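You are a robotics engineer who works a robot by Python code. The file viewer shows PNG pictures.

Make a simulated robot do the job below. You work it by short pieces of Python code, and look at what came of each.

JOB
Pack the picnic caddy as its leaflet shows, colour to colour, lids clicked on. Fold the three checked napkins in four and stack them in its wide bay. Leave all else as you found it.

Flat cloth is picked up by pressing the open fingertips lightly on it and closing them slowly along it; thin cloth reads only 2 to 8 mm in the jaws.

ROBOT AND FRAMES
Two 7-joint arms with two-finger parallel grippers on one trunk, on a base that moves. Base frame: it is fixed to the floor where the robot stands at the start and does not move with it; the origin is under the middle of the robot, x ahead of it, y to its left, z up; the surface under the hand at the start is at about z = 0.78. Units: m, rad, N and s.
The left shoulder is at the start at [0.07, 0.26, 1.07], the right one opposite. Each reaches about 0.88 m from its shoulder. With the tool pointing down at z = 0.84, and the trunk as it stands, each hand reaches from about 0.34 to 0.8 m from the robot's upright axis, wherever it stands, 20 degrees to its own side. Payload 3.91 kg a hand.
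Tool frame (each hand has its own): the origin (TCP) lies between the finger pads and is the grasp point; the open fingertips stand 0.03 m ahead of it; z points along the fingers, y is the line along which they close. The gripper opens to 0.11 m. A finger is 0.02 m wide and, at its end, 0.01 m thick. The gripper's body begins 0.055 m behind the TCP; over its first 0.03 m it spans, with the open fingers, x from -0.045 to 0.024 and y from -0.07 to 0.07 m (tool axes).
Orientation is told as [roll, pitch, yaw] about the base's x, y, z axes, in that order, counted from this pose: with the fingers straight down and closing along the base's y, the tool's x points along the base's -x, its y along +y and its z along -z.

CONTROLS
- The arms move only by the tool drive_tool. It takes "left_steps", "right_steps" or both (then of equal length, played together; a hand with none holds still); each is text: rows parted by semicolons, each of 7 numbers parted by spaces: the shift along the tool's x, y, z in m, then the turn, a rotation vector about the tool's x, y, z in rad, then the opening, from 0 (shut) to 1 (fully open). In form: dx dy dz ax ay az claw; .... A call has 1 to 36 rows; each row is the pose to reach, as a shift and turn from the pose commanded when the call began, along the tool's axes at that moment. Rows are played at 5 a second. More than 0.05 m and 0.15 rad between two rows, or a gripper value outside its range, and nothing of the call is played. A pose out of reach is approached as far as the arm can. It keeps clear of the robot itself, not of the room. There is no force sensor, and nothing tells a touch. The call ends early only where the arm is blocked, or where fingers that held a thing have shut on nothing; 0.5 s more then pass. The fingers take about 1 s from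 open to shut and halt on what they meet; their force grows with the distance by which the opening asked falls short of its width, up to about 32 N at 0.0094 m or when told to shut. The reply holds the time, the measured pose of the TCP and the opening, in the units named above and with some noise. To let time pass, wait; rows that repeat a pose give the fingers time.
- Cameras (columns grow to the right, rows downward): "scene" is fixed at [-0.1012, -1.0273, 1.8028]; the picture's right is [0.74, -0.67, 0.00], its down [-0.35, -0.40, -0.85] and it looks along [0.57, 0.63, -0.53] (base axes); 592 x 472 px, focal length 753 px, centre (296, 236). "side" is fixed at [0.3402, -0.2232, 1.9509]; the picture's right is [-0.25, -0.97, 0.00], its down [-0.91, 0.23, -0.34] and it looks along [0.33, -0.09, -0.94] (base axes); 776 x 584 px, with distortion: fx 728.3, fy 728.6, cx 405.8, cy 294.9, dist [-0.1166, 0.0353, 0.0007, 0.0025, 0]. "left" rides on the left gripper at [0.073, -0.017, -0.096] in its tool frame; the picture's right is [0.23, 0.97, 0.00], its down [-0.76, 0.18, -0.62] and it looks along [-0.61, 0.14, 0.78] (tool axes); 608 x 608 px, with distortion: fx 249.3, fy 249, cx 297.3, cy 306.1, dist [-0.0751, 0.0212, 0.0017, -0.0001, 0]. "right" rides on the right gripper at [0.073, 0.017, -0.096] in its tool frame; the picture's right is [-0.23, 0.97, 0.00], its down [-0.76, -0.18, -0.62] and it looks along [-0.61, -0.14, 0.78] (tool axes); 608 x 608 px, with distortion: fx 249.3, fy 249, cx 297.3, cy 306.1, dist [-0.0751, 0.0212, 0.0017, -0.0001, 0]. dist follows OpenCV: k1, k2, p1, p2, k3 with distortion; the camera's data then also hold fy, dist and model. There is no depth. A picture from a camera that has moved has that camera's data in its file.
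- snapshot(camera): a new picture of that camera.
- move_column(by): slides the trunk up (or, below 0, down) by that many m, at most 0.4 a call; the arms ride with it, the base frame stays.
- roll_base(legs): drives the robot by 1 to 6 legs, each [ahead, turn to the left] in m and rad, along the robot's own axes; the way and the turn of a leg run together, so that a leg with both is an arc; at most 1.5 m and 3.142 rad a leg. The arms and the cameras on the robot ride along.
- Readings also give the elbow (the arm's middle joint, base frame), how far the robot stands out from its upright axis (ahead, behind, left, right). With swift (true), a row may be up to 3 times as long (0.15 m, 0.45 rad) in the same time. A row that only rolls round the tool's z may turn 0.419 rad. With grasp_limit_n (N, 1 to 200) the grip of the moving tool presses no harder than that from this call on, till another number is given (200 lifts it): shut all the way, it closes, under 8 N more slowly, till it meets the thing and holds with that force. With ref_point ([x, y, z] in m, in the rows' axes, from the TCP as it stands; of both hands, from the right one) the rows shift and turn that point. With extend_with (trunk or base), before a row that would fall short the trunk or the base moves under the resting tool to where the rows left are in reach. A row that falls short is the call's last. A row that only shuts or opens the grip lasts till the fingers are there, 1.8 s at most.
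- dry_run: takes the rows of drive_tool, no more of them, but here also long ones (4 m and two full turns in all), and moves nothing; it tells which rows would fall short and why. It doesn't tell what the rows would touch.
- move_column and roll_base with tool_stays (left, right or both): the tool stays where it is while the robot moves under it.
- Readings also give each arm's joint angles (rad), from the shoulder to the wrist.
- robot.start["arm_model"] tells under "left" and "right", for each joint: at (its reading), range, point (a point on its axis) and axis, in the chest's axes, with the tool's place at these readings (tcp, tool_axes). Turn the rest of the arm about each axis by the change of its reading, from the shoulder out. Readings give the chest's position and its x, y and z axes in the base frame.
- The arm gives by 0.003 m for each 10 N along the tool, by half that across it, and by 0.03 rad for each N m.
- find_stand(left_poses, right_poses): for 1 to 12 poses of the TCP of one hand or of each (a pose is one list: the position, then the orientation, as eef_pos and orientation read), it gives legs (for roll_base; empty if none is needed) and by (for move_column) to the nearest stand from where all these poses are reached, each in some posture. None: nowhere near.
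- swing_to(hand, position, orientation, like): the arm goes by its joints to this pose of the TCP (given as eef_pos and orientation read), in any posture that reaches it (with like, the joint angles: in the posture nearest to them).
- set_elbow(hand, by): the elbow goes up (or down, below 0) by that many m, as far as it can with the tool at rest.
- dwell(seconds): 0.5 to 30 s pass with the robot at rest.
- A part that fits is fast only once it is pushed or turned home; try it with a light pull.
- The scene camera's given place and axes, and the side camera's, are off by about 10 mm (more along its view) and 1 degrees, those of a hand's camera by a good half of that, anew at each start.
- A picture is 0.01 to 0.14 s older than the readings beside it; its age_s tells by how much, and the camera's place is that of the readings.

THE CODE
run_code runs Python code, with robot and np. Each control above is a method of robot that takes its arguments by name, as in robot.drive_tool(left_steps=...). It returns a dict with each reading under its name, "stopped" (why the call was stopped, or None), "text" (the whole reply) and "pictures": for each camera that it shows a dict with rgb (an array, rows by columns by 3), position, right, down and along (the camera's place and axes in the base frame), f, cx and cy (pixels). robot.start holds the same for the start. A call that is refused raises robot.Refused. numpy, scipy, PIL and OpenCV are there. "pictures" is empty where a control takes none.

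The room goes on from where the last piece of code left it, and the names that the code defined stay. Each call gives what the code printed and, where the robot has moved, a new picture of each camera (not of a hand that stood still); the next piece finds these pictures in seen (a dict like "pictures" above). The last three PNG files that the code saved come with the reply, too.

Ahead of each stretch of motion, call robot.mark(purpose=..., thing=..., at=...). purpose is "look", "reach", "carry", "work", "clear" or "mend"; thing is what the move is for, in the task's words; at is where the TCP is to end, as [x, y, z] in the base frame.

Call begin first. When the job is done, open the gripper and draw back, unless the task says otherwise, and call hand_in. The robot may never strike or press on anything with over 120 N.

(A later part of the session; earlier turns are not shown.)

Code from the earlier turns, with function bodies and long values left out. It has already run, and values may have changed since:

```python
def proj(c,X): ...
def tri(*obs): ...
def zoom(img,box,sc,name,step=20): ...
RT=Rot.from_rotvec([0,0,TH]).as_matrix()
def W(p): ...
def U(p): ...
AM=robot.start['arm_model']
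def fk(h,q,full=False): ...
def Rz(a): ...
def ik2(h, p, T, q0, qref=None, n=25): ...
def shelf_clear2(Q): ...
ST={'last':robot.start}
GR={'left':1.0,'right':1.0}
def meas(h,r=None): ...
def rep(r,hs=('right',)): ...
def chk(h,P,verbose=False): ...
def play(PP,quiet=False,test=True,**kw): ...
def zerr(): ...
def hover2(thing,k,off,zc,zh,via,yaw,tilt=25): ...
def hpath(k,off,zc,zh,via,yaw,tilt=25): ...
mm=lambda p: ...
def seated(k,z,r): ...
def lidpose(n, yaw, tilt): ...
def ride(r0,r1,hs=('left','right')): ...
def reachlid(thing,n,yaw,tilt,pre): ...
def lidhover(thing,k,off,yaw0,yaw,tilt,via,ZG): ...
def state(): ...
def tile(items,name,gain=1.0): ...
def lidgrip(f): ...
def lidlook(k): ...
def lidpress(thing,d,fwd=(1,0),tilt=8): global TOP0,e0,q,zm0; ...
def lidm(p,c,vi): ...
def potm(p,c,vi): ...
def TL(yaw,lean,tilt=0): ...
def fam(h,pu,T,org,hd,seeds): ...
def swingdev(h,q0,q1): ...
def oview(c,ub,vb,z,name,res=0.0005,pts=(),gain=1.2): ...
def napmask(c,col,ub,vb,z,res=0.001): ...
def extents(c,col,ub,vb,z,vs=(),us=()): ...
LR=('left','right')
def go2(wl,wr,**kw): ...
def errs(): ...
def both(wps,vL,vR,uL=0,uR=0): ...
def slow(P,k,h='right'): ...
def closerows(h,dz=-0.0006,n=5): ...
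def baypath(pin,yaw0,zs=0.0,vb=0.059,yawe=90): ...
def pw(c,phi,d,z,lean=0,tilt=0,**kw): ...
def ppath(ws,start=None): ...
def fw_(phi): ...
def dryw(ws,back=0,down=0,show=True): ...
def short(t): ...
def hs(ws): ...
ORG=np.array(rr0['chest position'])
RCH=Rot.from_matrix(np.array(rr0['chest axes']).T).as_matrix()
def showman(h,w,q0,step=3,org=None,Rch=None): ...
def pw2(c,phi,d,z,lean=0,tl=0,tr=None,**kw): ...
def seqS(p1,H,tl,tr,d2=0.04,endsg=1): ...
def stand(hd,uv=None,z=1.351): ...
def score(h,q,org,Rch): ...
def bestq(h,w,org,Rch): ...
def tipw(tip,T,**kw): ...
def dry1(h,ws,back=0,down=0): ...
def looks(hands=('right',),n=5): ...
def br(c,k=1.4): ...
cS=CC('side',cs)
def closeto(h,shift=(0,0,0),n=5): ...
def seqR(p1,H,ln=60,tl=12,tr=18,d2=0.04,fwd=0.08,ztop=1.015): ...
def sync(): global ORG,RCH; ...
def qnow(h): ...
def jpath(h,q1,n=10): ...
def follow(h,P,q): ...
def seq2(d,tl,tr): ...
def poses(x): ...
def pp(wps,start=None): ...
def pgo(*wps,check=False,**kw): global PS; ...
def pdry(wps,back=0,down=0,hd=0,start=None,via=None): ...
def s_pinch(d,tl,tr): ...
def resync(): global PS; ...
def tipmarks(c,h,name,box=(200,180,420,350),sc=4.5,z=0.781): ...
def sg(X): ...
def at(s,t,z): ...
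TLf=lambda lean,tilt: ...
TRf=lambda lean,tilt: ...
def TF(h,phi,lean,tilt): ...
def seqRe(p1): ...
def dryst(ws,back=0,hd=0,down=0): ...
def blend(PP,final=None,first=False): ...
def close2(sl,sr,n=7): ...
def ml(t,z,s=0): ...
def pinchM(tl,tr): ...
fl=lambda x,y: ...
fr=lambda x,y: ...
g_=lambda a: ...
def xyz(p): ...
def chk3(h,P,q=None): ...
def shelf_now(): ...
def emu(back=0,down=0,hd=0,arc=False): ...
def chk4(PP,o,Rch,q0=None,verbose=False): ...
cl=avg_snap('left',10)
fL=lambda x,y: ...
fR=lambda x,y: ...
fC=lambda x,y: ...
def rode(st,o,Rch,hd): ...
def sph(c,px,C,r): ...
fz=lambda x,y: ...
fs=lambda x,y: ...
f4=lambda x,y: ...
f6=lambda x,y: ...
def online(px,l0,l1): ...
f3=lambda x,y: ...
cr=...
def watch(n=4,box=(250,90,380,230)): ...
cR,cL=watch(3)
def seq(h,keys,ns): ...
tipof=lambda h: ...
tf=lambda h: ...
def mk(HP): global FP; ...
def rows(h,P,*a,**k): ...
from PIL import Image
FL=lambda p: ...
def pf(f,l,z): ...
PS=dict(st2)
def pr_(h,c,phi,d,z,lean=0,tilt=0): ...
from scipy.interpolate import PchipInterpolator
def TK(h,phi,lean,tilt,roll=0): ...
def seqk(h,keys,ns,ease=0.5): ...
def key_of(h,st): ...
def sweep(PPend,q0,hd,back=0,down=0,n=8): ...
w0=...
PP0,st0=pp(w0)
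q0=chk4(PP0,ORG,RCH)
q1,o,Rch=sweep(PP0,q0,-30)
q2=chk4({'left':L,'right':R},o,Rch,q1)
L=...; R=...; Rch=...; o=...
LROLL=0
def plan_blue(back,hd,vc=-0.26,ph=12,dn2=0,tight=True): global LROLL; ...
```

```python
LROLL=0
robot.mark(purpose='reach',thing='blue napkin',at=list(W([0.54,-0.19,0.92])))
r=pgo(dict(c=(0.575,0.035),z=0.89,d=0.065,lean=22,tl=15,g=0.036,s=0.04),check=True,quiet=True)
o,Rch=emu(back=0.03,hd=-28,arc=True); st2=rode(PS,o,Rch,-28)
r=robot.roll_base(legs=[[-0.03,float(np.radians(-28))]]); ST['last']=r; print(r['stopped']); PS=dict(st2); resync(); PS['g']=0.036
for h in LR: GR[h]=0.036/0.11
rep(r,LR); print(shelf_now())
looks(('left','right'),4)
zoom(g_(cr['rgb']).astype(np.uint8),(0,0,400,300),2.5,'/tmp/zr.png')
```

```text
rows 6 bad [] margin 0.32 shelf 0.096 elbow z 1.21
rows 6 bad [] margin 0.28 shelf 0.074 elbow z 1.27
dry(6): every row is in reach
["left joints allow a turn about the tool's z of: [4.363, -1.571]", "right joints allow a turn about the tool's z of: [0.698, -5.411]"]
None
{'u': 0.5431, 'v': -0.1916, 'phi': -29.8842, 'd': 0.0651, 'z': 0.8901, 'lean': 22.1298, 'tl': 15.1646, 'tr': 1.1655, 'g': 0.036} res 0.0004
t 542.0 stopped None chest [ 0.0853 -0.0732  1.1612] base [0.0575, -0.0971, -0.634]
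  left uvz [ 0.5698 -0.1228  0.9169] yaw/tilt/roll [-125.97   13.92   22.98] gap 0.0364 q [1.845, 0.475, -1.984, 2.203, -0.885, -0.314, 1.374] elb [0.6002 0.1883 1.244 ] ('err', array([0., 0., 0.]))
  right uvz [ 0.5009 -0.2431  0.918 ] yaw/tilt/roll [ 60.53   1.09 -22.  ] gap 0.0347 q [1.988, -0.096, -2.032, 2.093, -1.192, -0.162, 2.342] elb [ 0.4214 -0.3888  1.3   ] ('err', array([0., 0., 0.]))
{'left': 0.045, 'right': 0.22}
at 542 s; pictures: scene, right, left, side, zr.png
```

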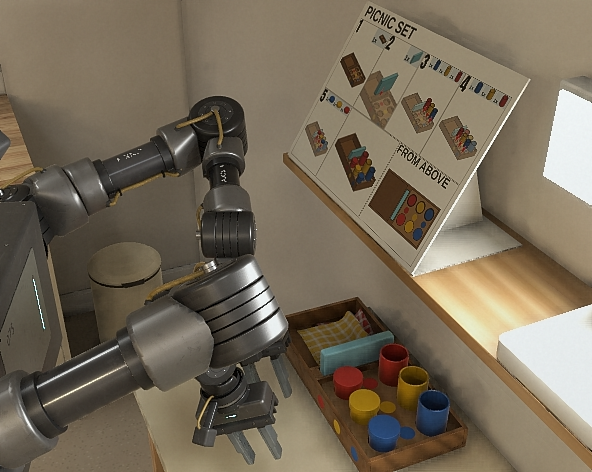

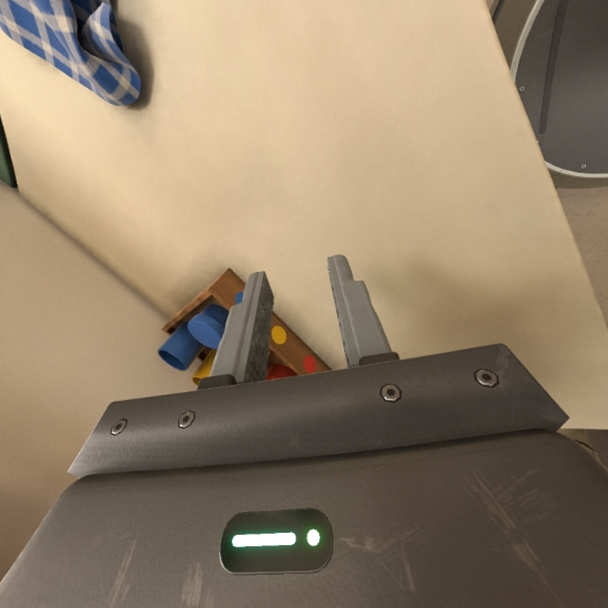

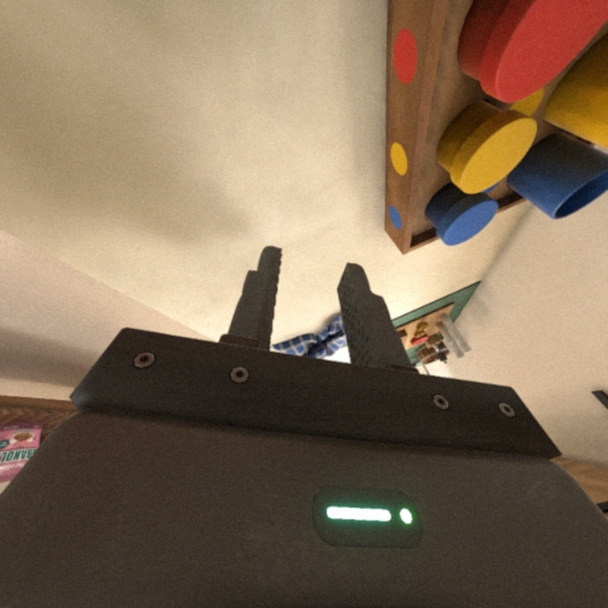

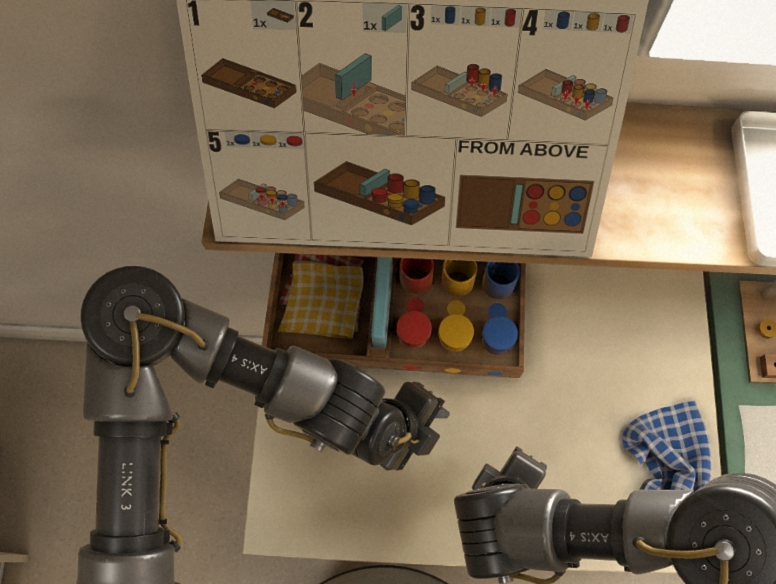

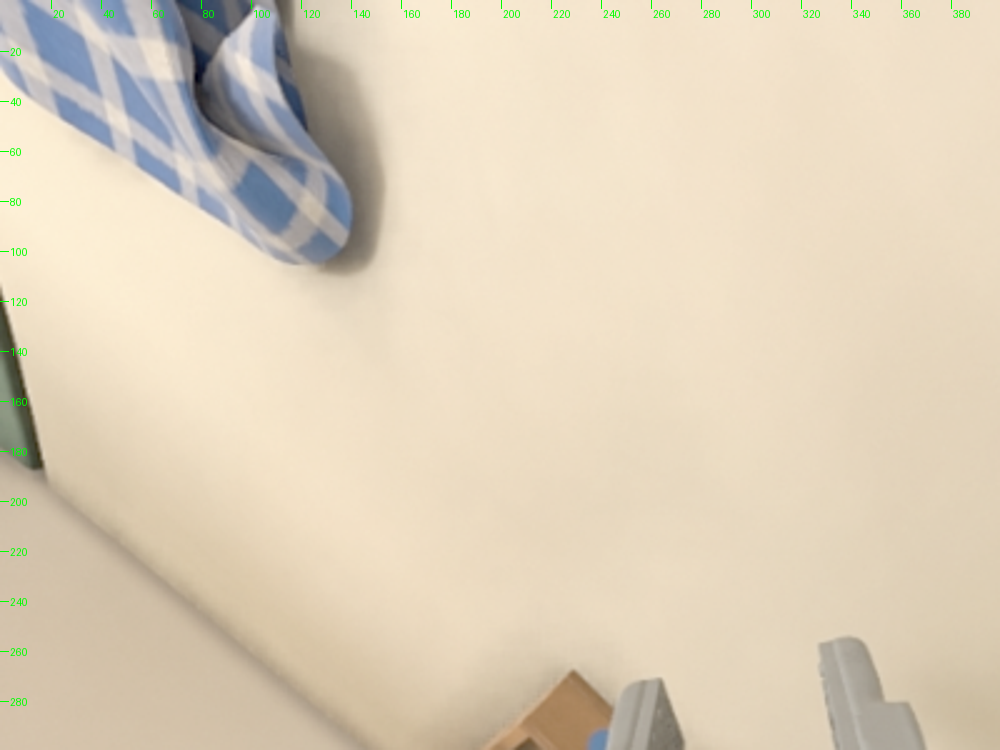

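```python
KL=key_of('left',PS); KR=key_of('right',PS)
KL1=([0.535,-0.29,0.865],-18,16,18,0,0.04); KR1=([0.56,-0.43,0.865],-5,10,3,0,0.035)
L=seqk('left',[KL,KL1],[8]); R=seqk('right',[KR,KR1],[8])
chk('left',L); chk('right',R)
robot.mark(purpose='reach',thing='blue napkin',at=list(W([0.555,-0.43,0.895])))
r=play({'left':L,'right':R}); sync(); KL,KR=KL1,KR1
looks(('left','right'),5)
cR1=cR; cL1=cL
Image.fromarray(g_(cr['rgb']).astype(np.uint8)).crop((100,0,500,330)).resize((1200,990),Image.BICUBIC).save('/tmp/zr0.png')
zoom(g_(cr['rgb']).astype(np.uint8),(120,40,460,330),3,'/tmp/zr.png')
zoom(cl['rgb'],(200,220,420,380),4,'/tmp/zl.png')
```

```text
rows 8 bad [] margin 0.33 shelf 0.038 elbow z 1.22
rows 8 bad [] margin 0.34 shelf 0.148 elbow z 1.24
dry(8): every row is in reach
t 544.1 stopped None chest [ 0.085  -0.0738  1.1614] base [0.0574, -0.097, -0.632]
  left uvz [ 0.5298 -0.279   0.8923] yaw/tilt/roll [-112.96   17.13   16.9 ] gap 0.0393 q [1.761, 0.021, -1.915, 1.834, -0.948, -0.237, 1.737] elb [0.5803 0.0171 1.223 ] ('err', array([-0.0006, -0.0002, -0.0001]))
  right uvz [ 0.5542 -0.4318  0.8939] yaw/tilt/roll [ 85.51   2.98 -10.2 ] gap 0.0347 q [1.916, 0.449, -2.19, 1.812, -0.922, 0.059, 1.103] elb [ 0.3493 -0.5804  1.263 ] ('err', array([-0.0004, -0.0007, -0.0006]))
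["left joints allow a turn about the tool's z of: [4.887, -1.396]", "right joints allow a turn about the tool's z of: [1.92, -4.189]"]
at 544 s; pictures: scene, right, left, side, zr0.png, zr.png, zl.png
```

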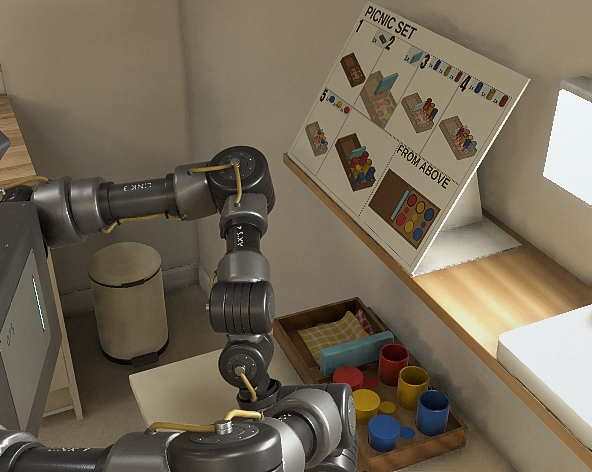

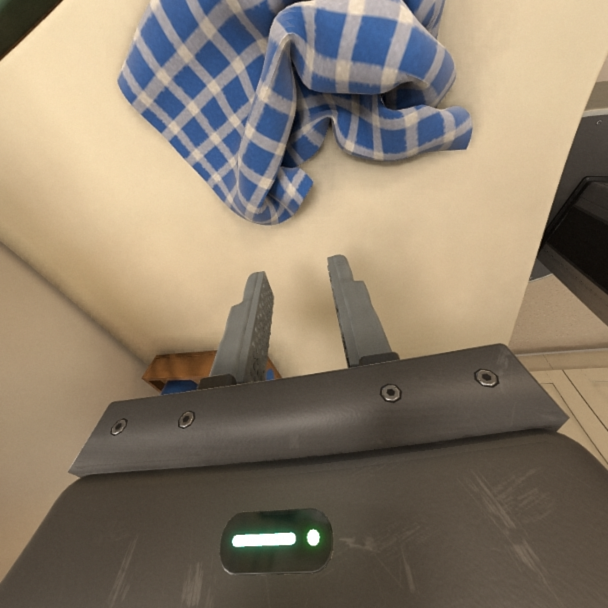

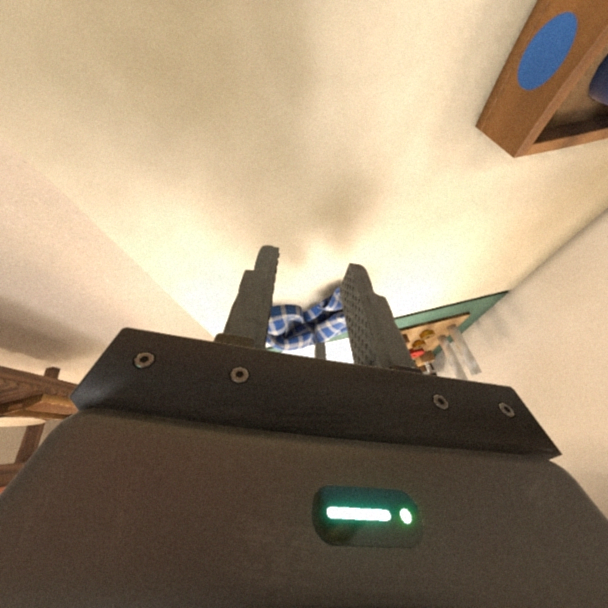

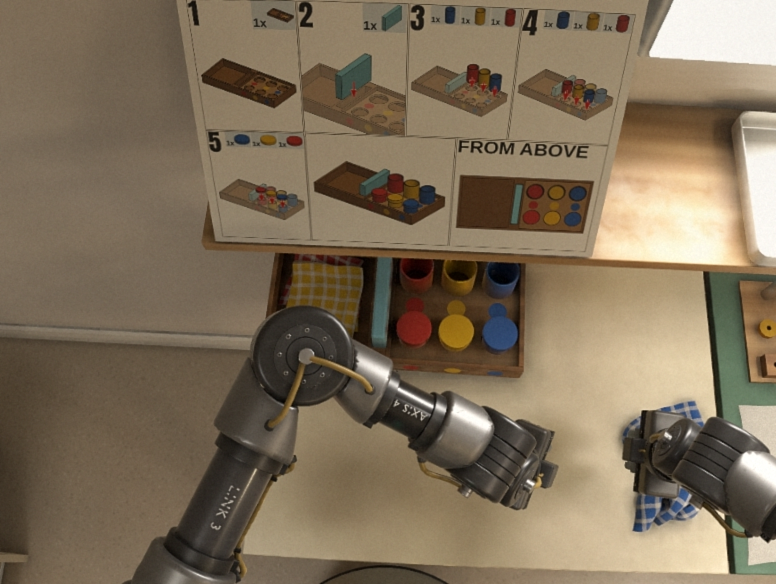

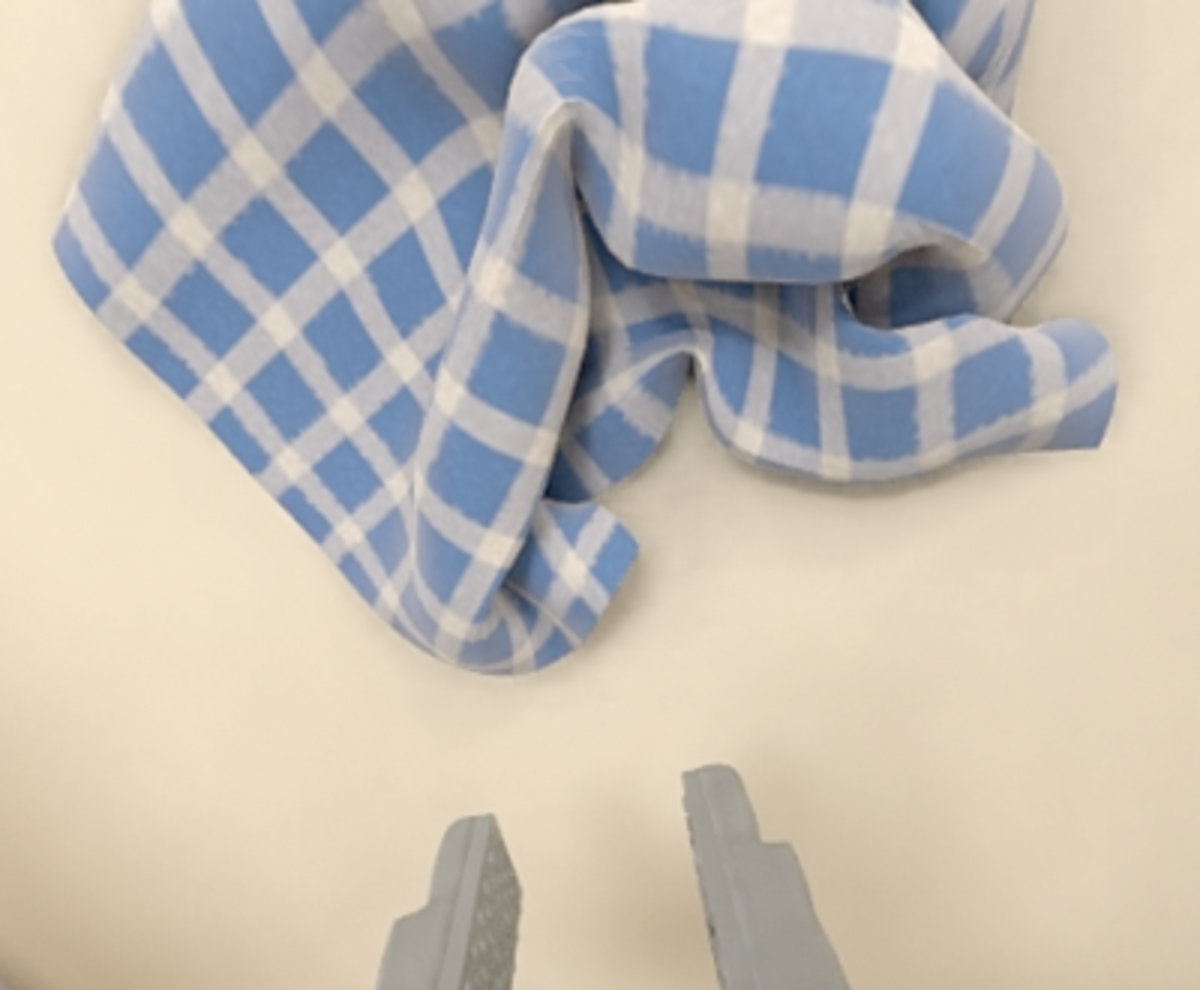

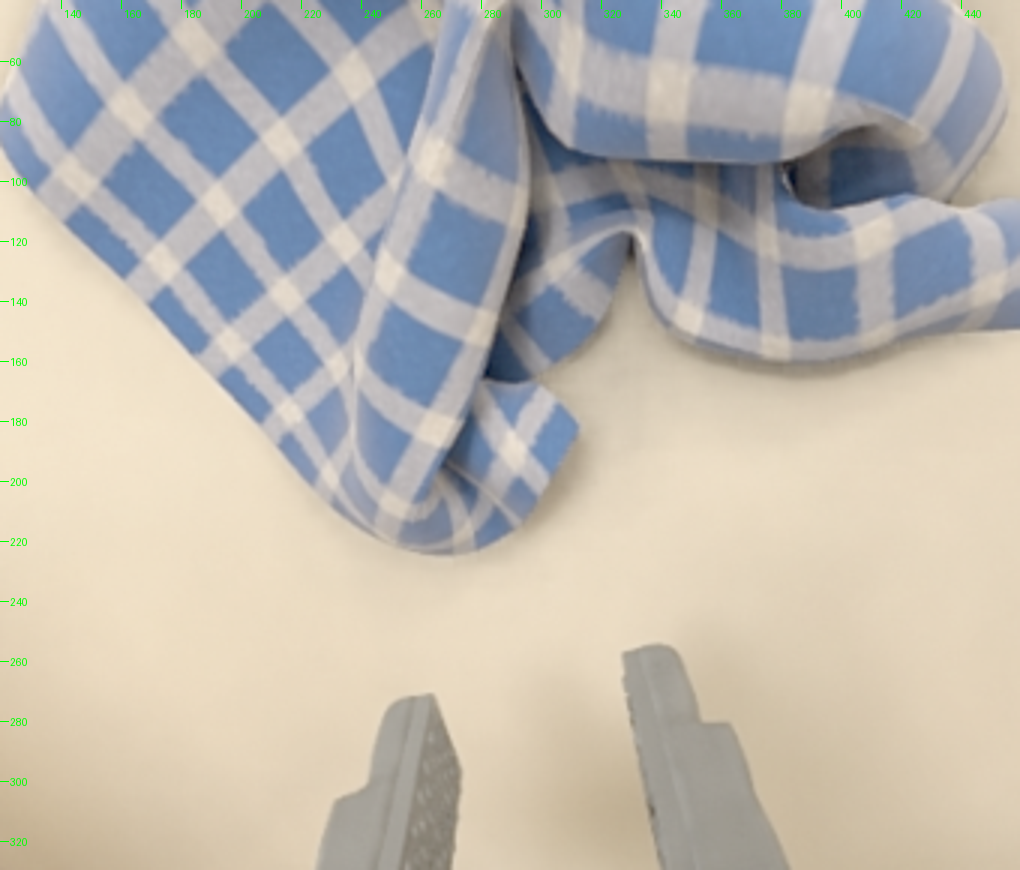

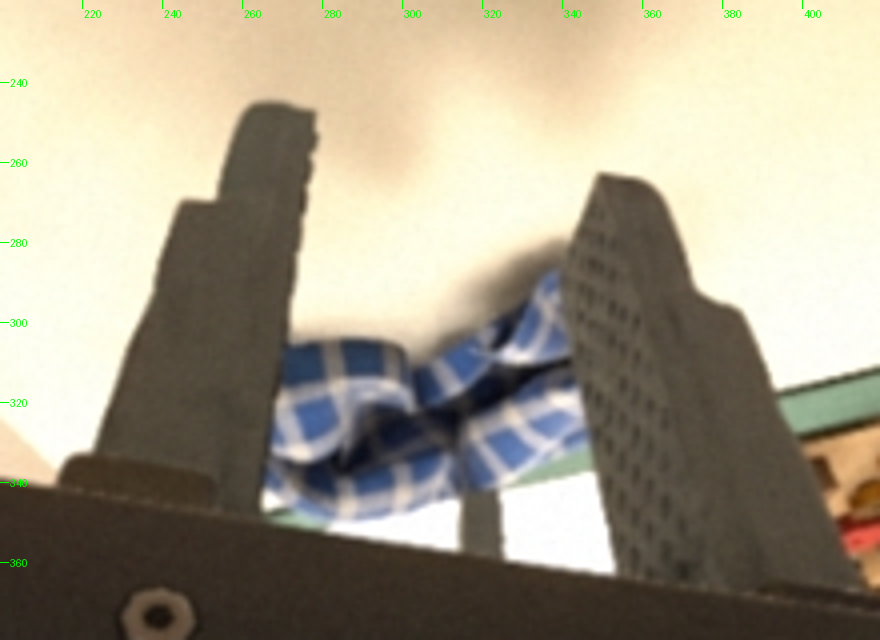

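```python
sp=lambda u,v: tuple(proj(cS,W([u,v,0.785])))
for nm,a,b in (('tip',(312.5,182.5),sp(0.5515,-0.4665)),('cross',(292,191),sp(0.5675,-0.469)),('edge1',(298,167),sp(0.556,-0.4755)),('edge2',(293,214),sp(0.5765,-0.4455)),('edge0',(303,201),sp(0.566,-0.459)),
               ('ridge x1',(266,183),sp(0.598,-0.472)),('ridge x2',(280,151),sp(0.581,-0.486)),('roll end',(253,209),sp(0.607,-0.455)),('C1',(117,82),sp(0.6585,-0.5605)),('C3',(468,149),sp(0.449,-0.4515))):
    X,e=tri((cR,a),(cS,b)); print(nm,U(X).round(4),e,proj(cL,X).round(0))
```

```text
tip [ 0.5503 -0.4626  0.7979] [0.0005, 0.0005] [319. 308.]
cross [ 0.5646 -0.4628  0.805 ] [0.0001, 0.0001] [331. 310.]
edge1 [ 0.5569 -0.4737  0.792 ] [0.0019, 0.0019] [323. 307.]
edge2 [ 0.5742 -0.4428  0.7931] [0.0011, 0.0011] [336. 293.]
edge0 [ 0.5618 -0.4534  0.8022] [0.0016, 0.0016] [329. 305.]
ridge x1 [ 0.5931 -0.47    0.7845] [0.0052, 0.0052] [347. 295.]
ridge x2 [ 0.5767 -0.4866  0.7782] [0.0055, 0.0055] [334. 300.]
roll end [ 0.6058 -0.4537  0.7882] [0.0006, 0.0006] [358. 289.]
C1 [ 0.6572 -0.5581  0.7898] [0.0005, 0.0005] [381. 317.]
C3 [ 0.4488 -0.4528  0.7816] [0.0004, 0.0004] [241. 311.]
at 544 s; pictures: none, as the robot has not moved
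```

```python
KL1=([0.533,-0.442,0.835],-10,30,20,0,0.034); KR1=([0.640,-0.551,0.815],17,0,3,0,0.033)
L=seqk('left',[KL,KL1],[9]); R=seqk('right',[KR,([0.615,-0.525,0.845],11,4,3,0,0.033),KR1],[5,4])
chk('left',L); chk('right',R)
robot.mark(purpose='reach',thing='blue napkin: two corners',at=list(W([0.64,-0.551,0.845])))
r=play({'left':L,'right':R}); sync(); KL,KR=KL1,KR1; print(shelf_now())
looks(('left','right'),6)
cR2=cR; cL2=cL
zoom(g_(cr['rgb']).astype(np.uint8),(180,130,540,380),3,'/tmp/zr.png')
zoom(cl['rgb'],(180,170,480,380),3.6,'/tmp/zl.png')
```

```text
rows 9 bad [] margin 0.07 shelf 0.062 elbow z 1.09
rows 9 bad [] margin 0.32 shelf 0.049 elbow z 1.17
dry(9): every row is in reach
t 546.5 stopped None chest [ 0.0848 -0.0736  1.16  ] base [0.0574, -0.097, -0.632]
  left uvz [ 0.5208 -0.4289  0.8597] yaw/tilt/roll [-110.27   17.19   31.68] gap 0.0333 q [1.607, -0.393, -1.918, 1.299, -1.005, -0.452, 1.714] elb [ 0.5009 -0.1146  1.162 ] ('err', array([-0.0001,  0.0005,  0.0003]))
  right uvz [ 0.6401 -0.5525  0.8453] yaw/tilt/roll [106.94   3.09  -0.11] gap 0.0347 q [1.658, 0.236, -2.253, 0.778, -1.127, 0.572, 0.024] elb [ 0.4068 -0.519   1.173 ] ('err', array([-0.0004,  0.    ,  0.0003]))
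["left joints allow a turn about the tool's z of: [4.712, -2.094]", "right joints allow a turn about the tool's z of: [3.316, -3.316]"]
{'left': 0.142, 'right': 0.05}
at 547 s; pictures: scene, right, left, side, zr.png, zl.png
```

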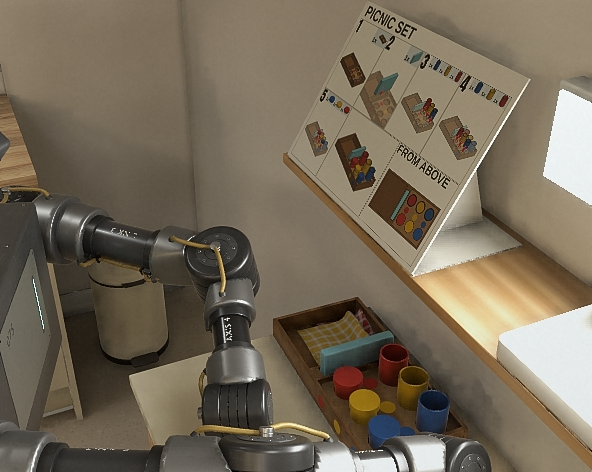

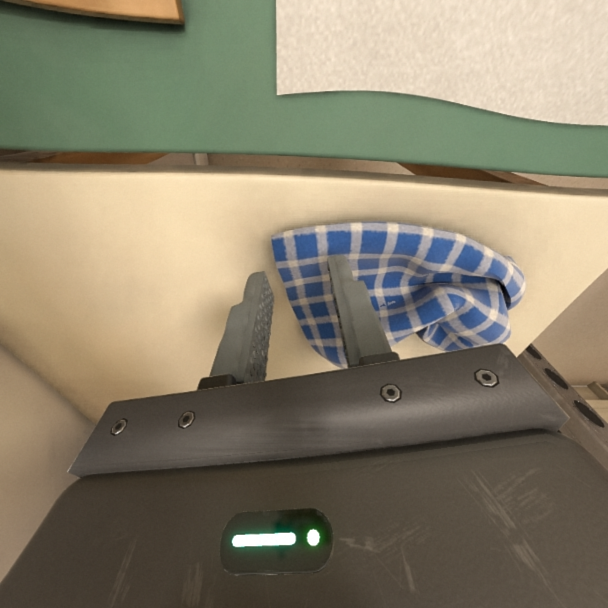

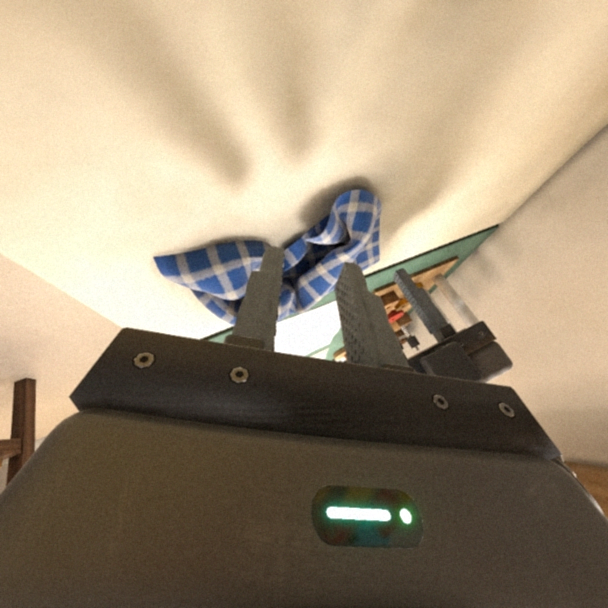

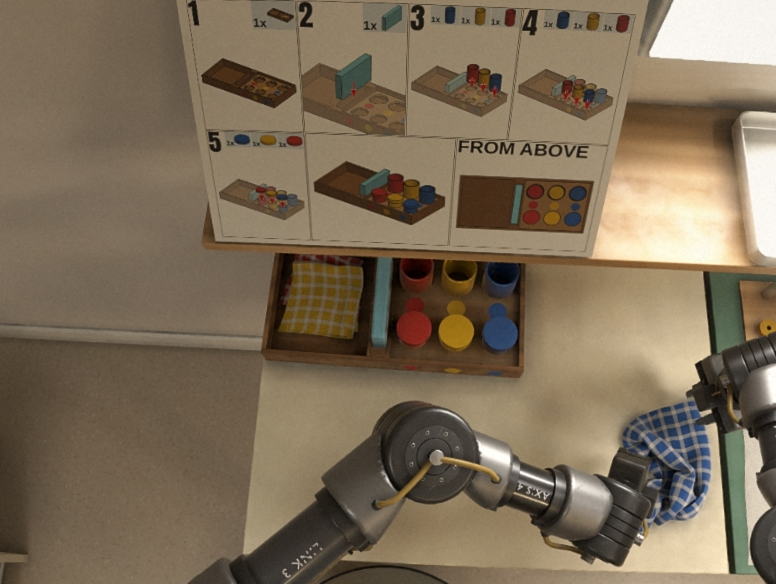

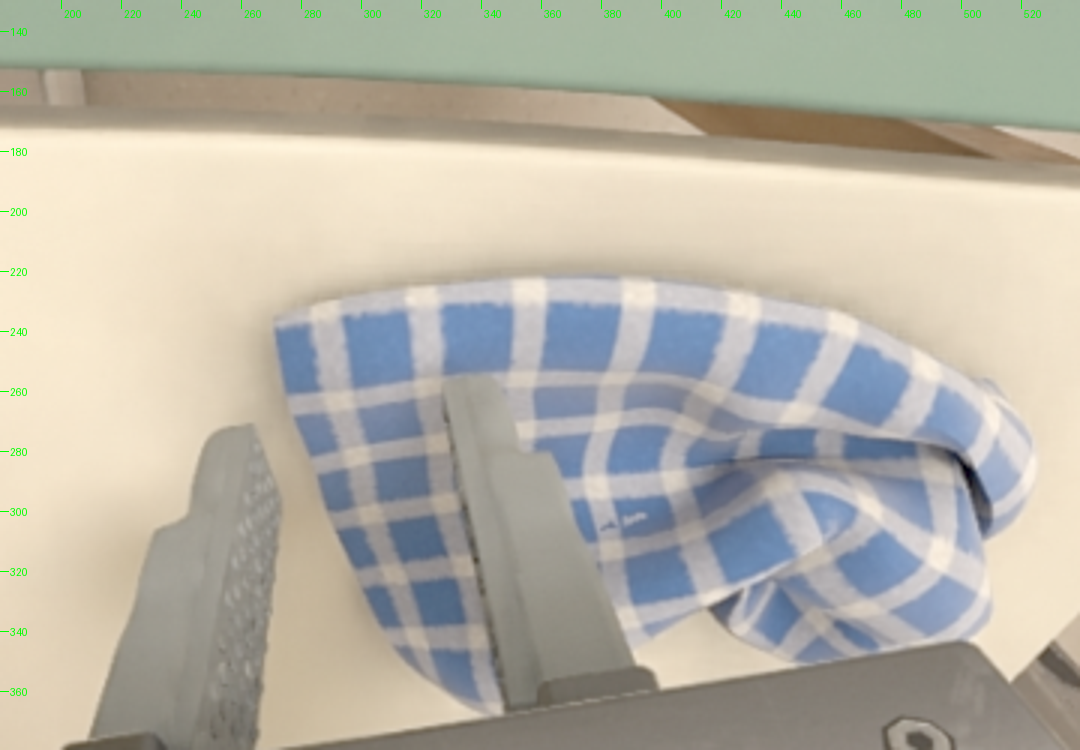

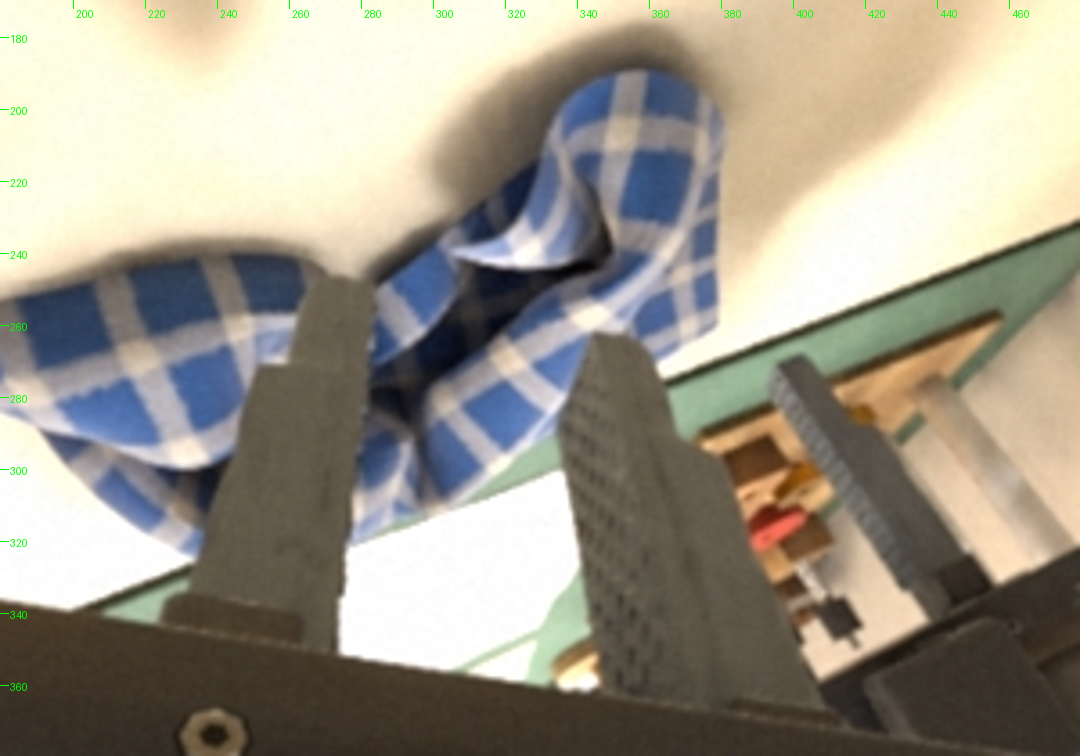

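```python
for nm,a,b in (('tip',(312.5,182.5),(305,241)),('cross',(292,191),(323,240)),('edge0',(303,201),(321,232)),('edge2',(293,214),(334,207)),('edge3',(275,222),(355,189.5)),('edge1',(298,167),(316,243)),('root',(282,167),(333,243)),('ridge x1',(266,183),(352,236)),('ridge x2',(280,151),(343,256)),('C3',(468,149),(153,258))):
    X,e=tri((cR1,a),(cL2,b)); print(nm,U(X).round(4),e)
zoom(cl['rgb'],(280,180,390,280),9,'/tmp/zl.png',step=10)
zoom(cl['rgb'],(140,220,290,340),7,'/tmp/zl2.png',step=10)
zoom(g_(cR1['rgb']).astype(np.uint8),(370,20,500,170),7,'/tmp/zr.png',step=10)
```

```text
tip [ 0.5491 -0.4632  0.7985] [0.0016, 0.0016]
cross [ 0.5628 -0.4631  0.803 ] [0.0025, 0.0025]
edge0 [ 0.5588 -0.4538  0.8025] [0.0013, 0.0013]
edge2 [ 0.572  -0.4432  0.7934] [0.001, 0.001]
edge3 [ 0.5911 -0.4383  0.7875] [0.0007, 0.0007]
edge1 [ 0.5588 -0.4742  0.795 ] [0.0007, 0.0007]
root [ 0.5708 -0.4771  0.7979] [0.0028, 0.0028]
ridge x1 [ 0.5848 -0.4709  0.8014] [0.003, 0.003]
ridge x2 [ 0.5711 -0.4858  0.8071] [0.008, 0.008]
C3 [ 0.4469 -0.4526  0.7803] [0.0011, 0.0011]
at 547 s; pictures: zl.png, zl2.png, zr.png
```

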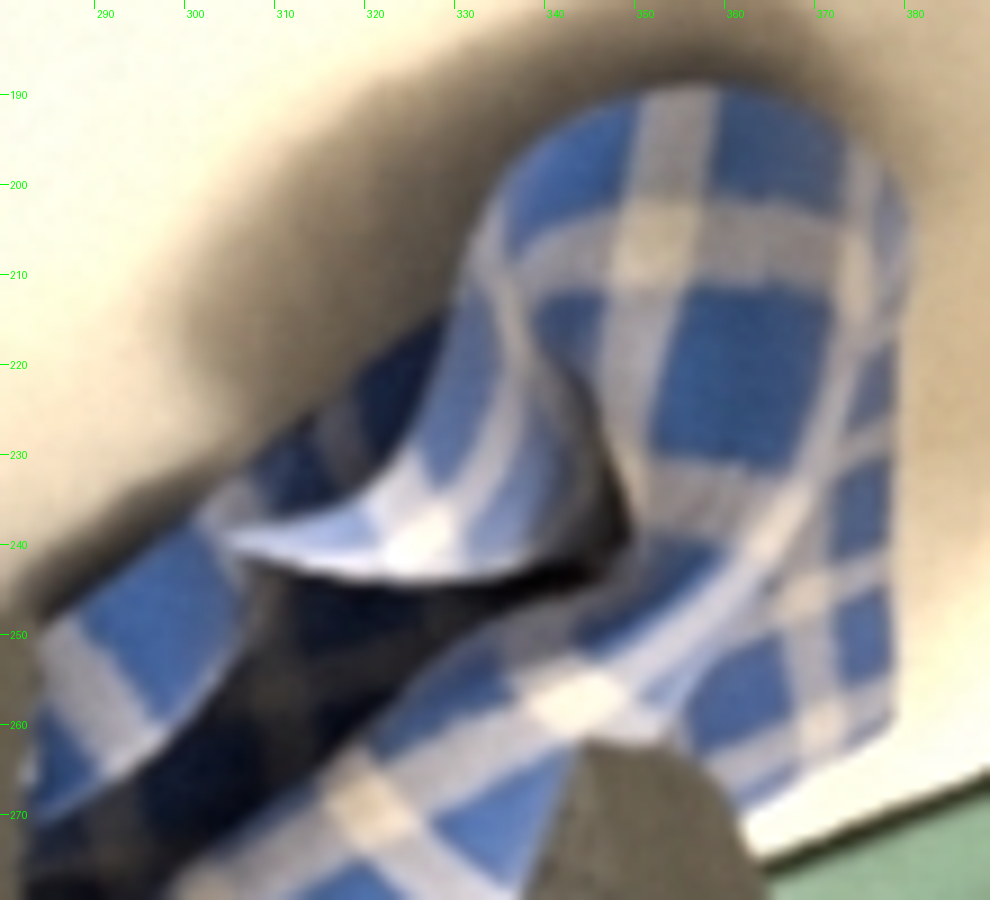

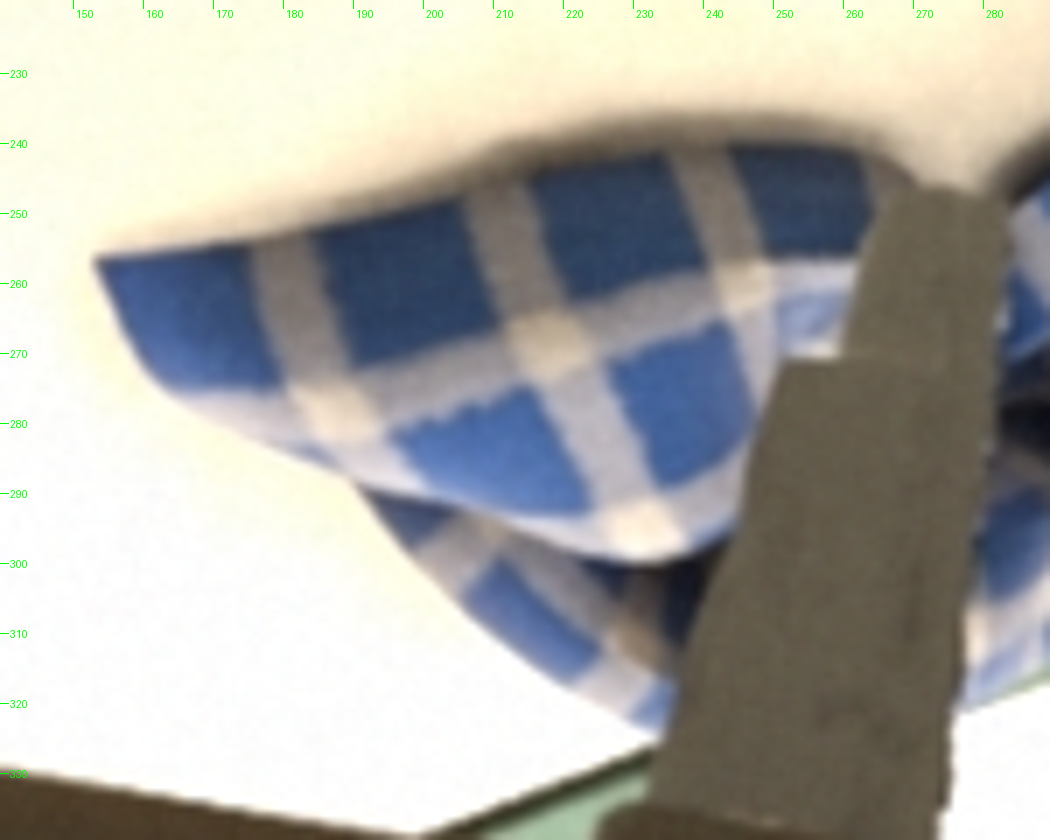

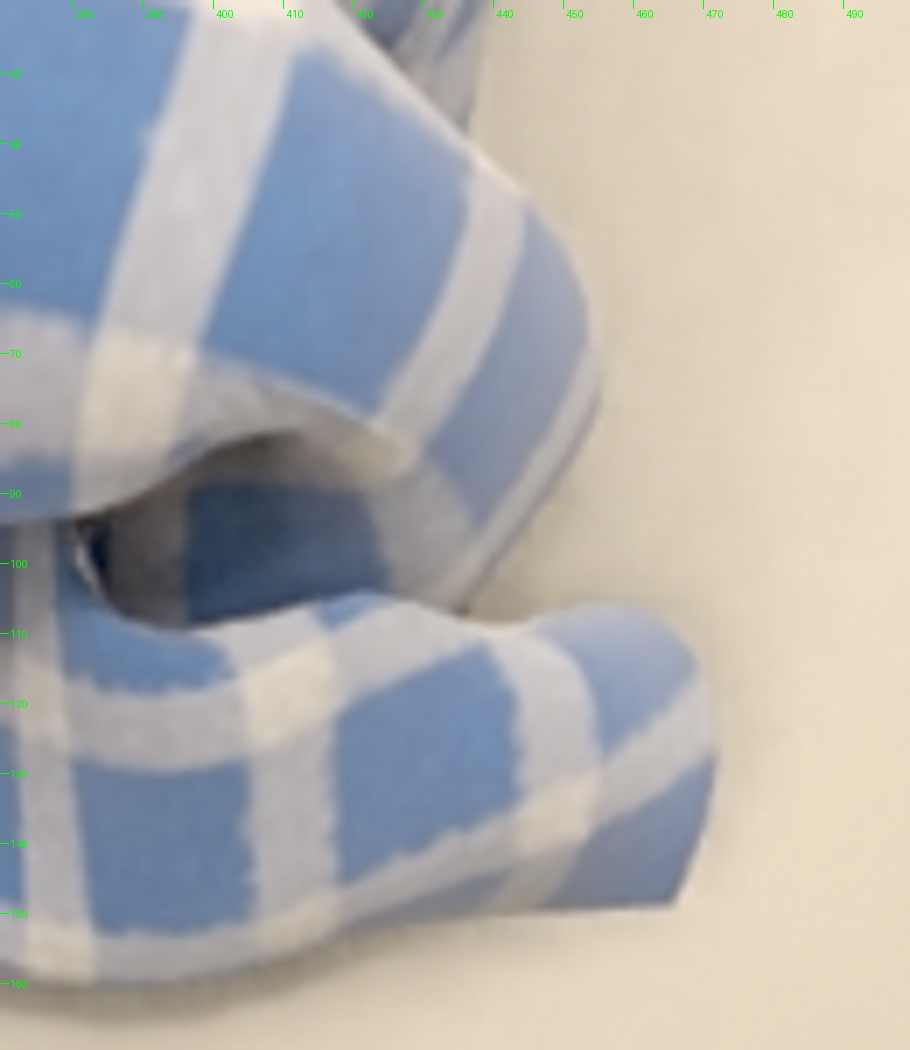

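```python
print(np.array(AM['left']['range']).round(2))
for ph,le,ti in ((-10,35,20),(0,35,20),(0,35,12),(8,35,15),(10,33,20),(-10,35,10),(0,35,5),(15,33,12)):
    L=seqk('left',[KL,([0.545,-0.457,0.803],ph,le,ti,0,0.03),([0.570,-0.459,0.7995],ph,le,ti,0,0.024)],[5,4])
    t=robot.dry_run(left_steps=rows('left',L))['text']; T=TK('left',ph,le,ti); 
    print(ph,le,ti,short(t),'off diagonal %.0f'%(ti+(3-ph)),end=' '); chk('left',L)
```

```text
[[-1.15  2.97]
 [-0.4   2.57]
 [-2.57  2.57]
 [ 0.03  2.51]
 [-1.47  1.47]
 [-2.01  2.01]
 [-3.    3.  ]]
-10 35 20 OK off diagonal 33 rows 9 bad [] margin 0.05 shelf 0.146 elbow z 0.97
0 35 20 l[4,5,6] BODY 0.004/0.017 off diagonal 23 rows 9 bad [] margin 0.03 shelf 0.154 elbow z 0.94
0 35 12 l[3,4,5,6,7,8,9] joint 2 at its end 0.01/0.087 off diagonal 15 rows 9 bad [1, 2, 3, 4, 5, 6, 7, 8] margin 0.02 shelf 0.168 elbow z 0.92
8 35 15 l[3,4,5,6,7,8,9] joint 2 at its end 0.012/0.122 off diagonal 10 rows 9 bad [2, 3, 4, 5, 6, 7, 8] margin 0.02 shelf 0.172 elbow z 0.92
10 33 20 l[3,4,5,6,7,8,9] BODY 0.007/0.07 off diagonal 13 rows 9 bad [1, 3, 4, 5, 6, 7, 8] margin 0.02 shelf 0.162 elbow z 0.93
-10 35 10 l[3,4,5,6,7,8,9] joint 2 at its end 0.006/0.035 off diagonal 23 rows 9 bad [1, 2, 3, 4, 5, 6, 7, 8] margin 0.02 shelf 0.160 elbow z 0.92
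0 35 5 l[2,3,4,5,6,7,8,9] BODY 0.005/0.052 off diagonal 8 rows 9 bad [1, 2, 3, 4, 5, 6, 7, 8] margin 0.02 shelf 0.181 elbow z 0.92
15 33 12 l[2,3,4,5,6,7,8,9] joint 2 at its end 0.005/0.07 off diagonal 0 rows 9 bad [1, 2, 3, 4, 5, 6, 7, 8] margin 0.02 shelf 0.183 elbow z 0.92
at 547 s; pictures: scene, side
```

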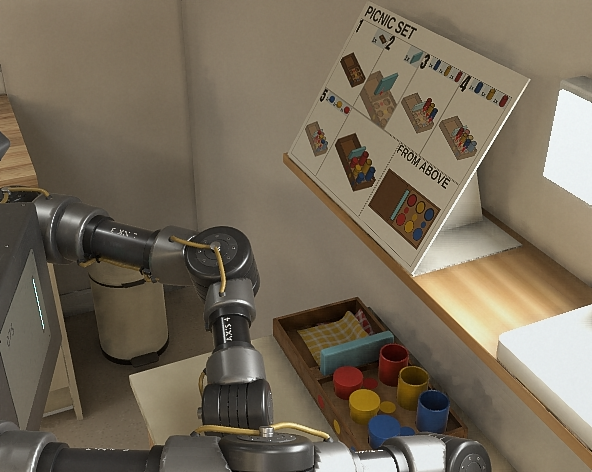

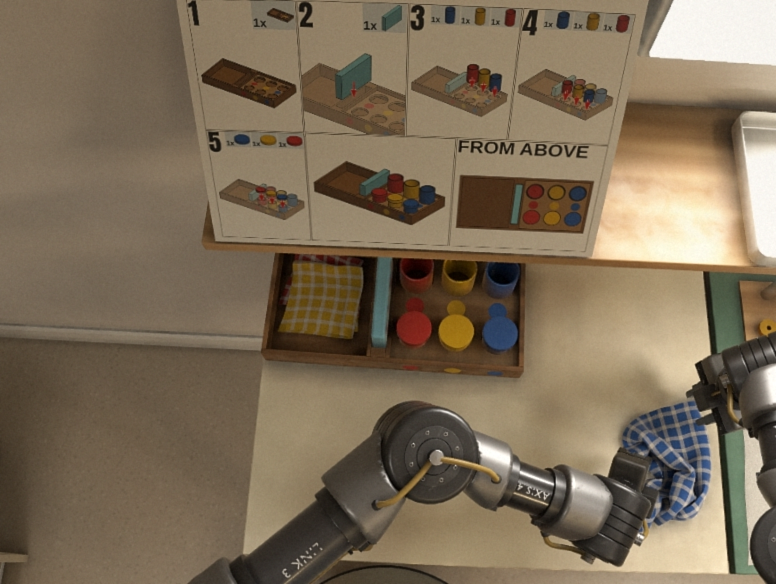

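```python
KL1=([0.569,-0.459,0.7997],-10,33,20,0,0.024)
L=seqk('left',[KL,([0.545,-0.456,0.805],-10,33,20,0,0.03),KL1],[4,5])
robot.mark(purpose='reach',thing='blue napkin: raised corner',at=list(W([0.555,-0.447,0.823])))
r=play({'left':L}); sync(); KL=KL1
looks(('left',),6)
zoom(cl['rgb'],(230,190,410,340),6,'/tmp/zl.png',step=10)
```

```text
dry(9): every row is in reach
t 548.9 stopped None chest [ 0.085  -0.0738  1.1621] base [0.0574, -0.097, -0.632]
  left uvz [ 0.5558 -0.446   0.8233] yaw/tilt/roll [-111.07   16.73   34.61] gap 0.0243 q [1.435, -0.386, -1.861, 1.08, -0.923, -0.559, 1.41] elb [ 0.498  -0.1124  1.107 ] ('err', array([ 0.0002,  0.0002, -0.    ]))
["left joints allow a turn about the tool's z of: [4.363, -2.793]"]
at 549 s; pictures: scene, left, side, zl.png
```

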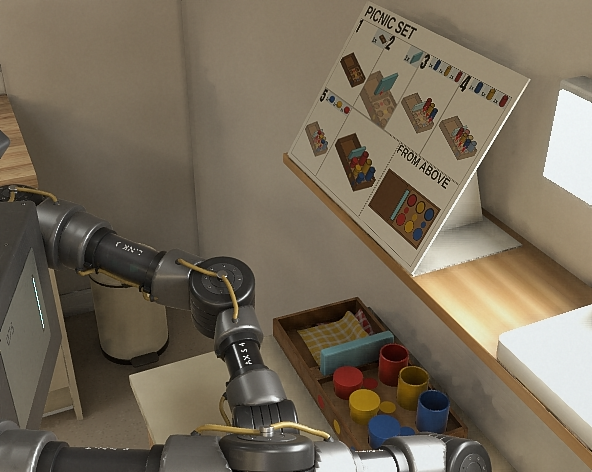

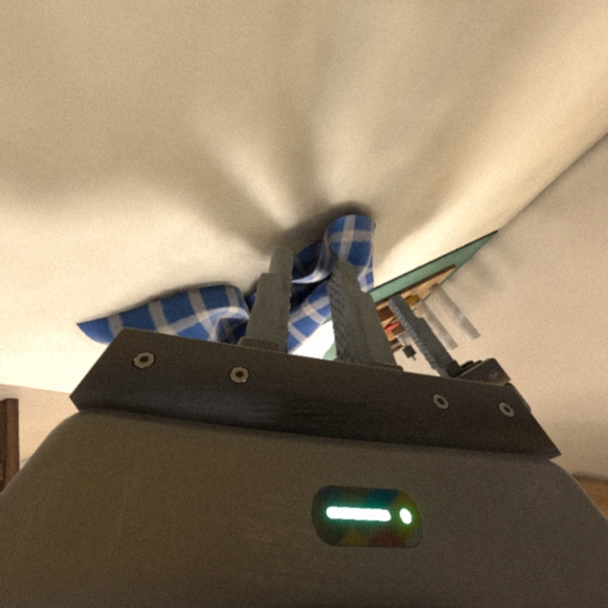

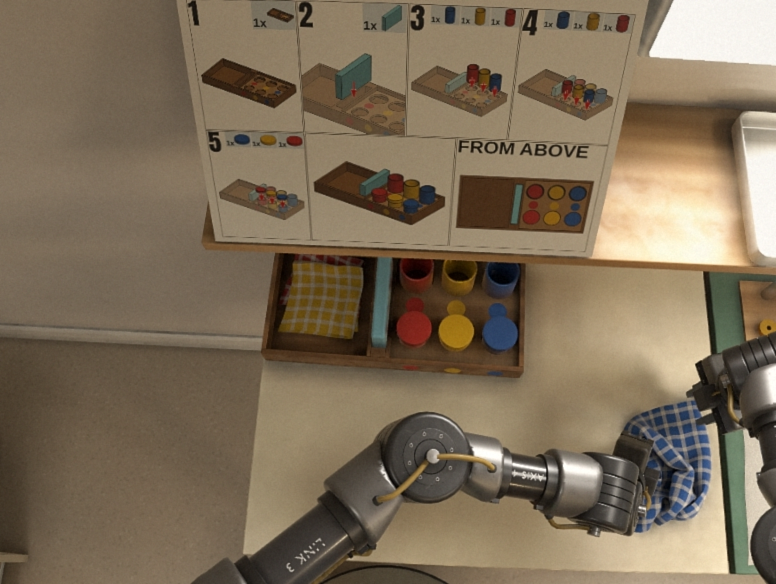

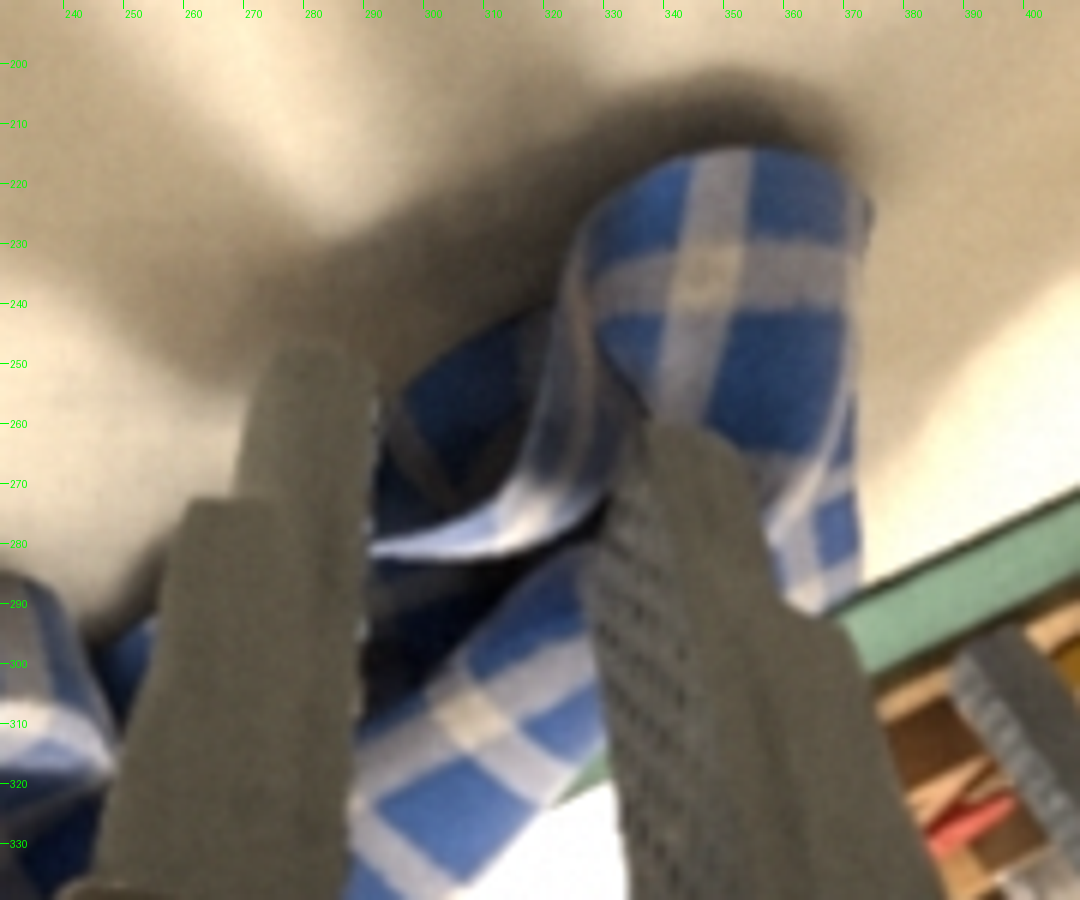

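```python
p,R=meas('left')
def intool(h,X): p,R=meas(h); return (X-p)@R
for nm,a,b in (('tip',(312.5,182.5),(291,281)),('cross',(292,191),(318,278)),('edge0',(303,201),(314,271)),('edge2',(293,214),(326,229)),('edge1',(298,167),(308,282.5))):
    X,e=tri((cR1,a),(cL,b)); print(nm,U(X).round(4),np.round(e,4),'tool',intool('left',X).round(4))
for nm,X in (('tip',[0.5491,-0.4632,0.7985]),('cross',[0.5628,-0.4631,0.803]),('root',[0.5708,-0.4771,0.7979])): print(nm,intool('left',W(X)).round(4),proj(cL,W(X)))
for x in (0.01,-0.01):
    for z in (0.03,0.015): print(x,z,proj(cL,p+R@np.array([x,-0.012,z])),proj(cL,p+R@np.array([x,0.012,z])))
```

```text
tip [ 0.5528 -0.4626  0.7998] [0.0023 0.0023] tool [-0.0091 -0.0129  0.0242]
cross [ 0.5675 -0.4619  0.8049] [0.0027 0.0027] tool [-0.0049  0.0019  0.0264]
edge0 [ 0.563  -0.4528  0.8045] [0.0035 0.0035] tool [ 0.0018 -0.0033  0.021 ]
edge2 [ 0.5772 -0.4403  0.79  ] [0.0032 0.0032] tool [ 0.0221 -0.0012  0.0333]
edge1 [ 0.5624 -0.4738  0.7989] [0.0052 0.0052] tool [-0.0155 -0.0038  0.034 ]
tip [-0.0105 -0.0166  0.0239] [280.509  283.2806]
cross [-0.007  -0.0028  0.0264] [304.863  280.4758]
root [-0.0153  0.003   0.0399] [310.3655 281.358 ]
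0.01 0.03 [295.8928 248.693 ] [337.1843 257.4534]
0.01 0.015 [295.3557 261.6867] [340.4626 270.9642]
-0.01 0.03 [288.8153 278.3929] [327.082  285.8709]
-0.01 0.015 [287.7194 292.8741] [329.2054 300.6675]
at 549 s; pictures: none, as the robot has not moved
```

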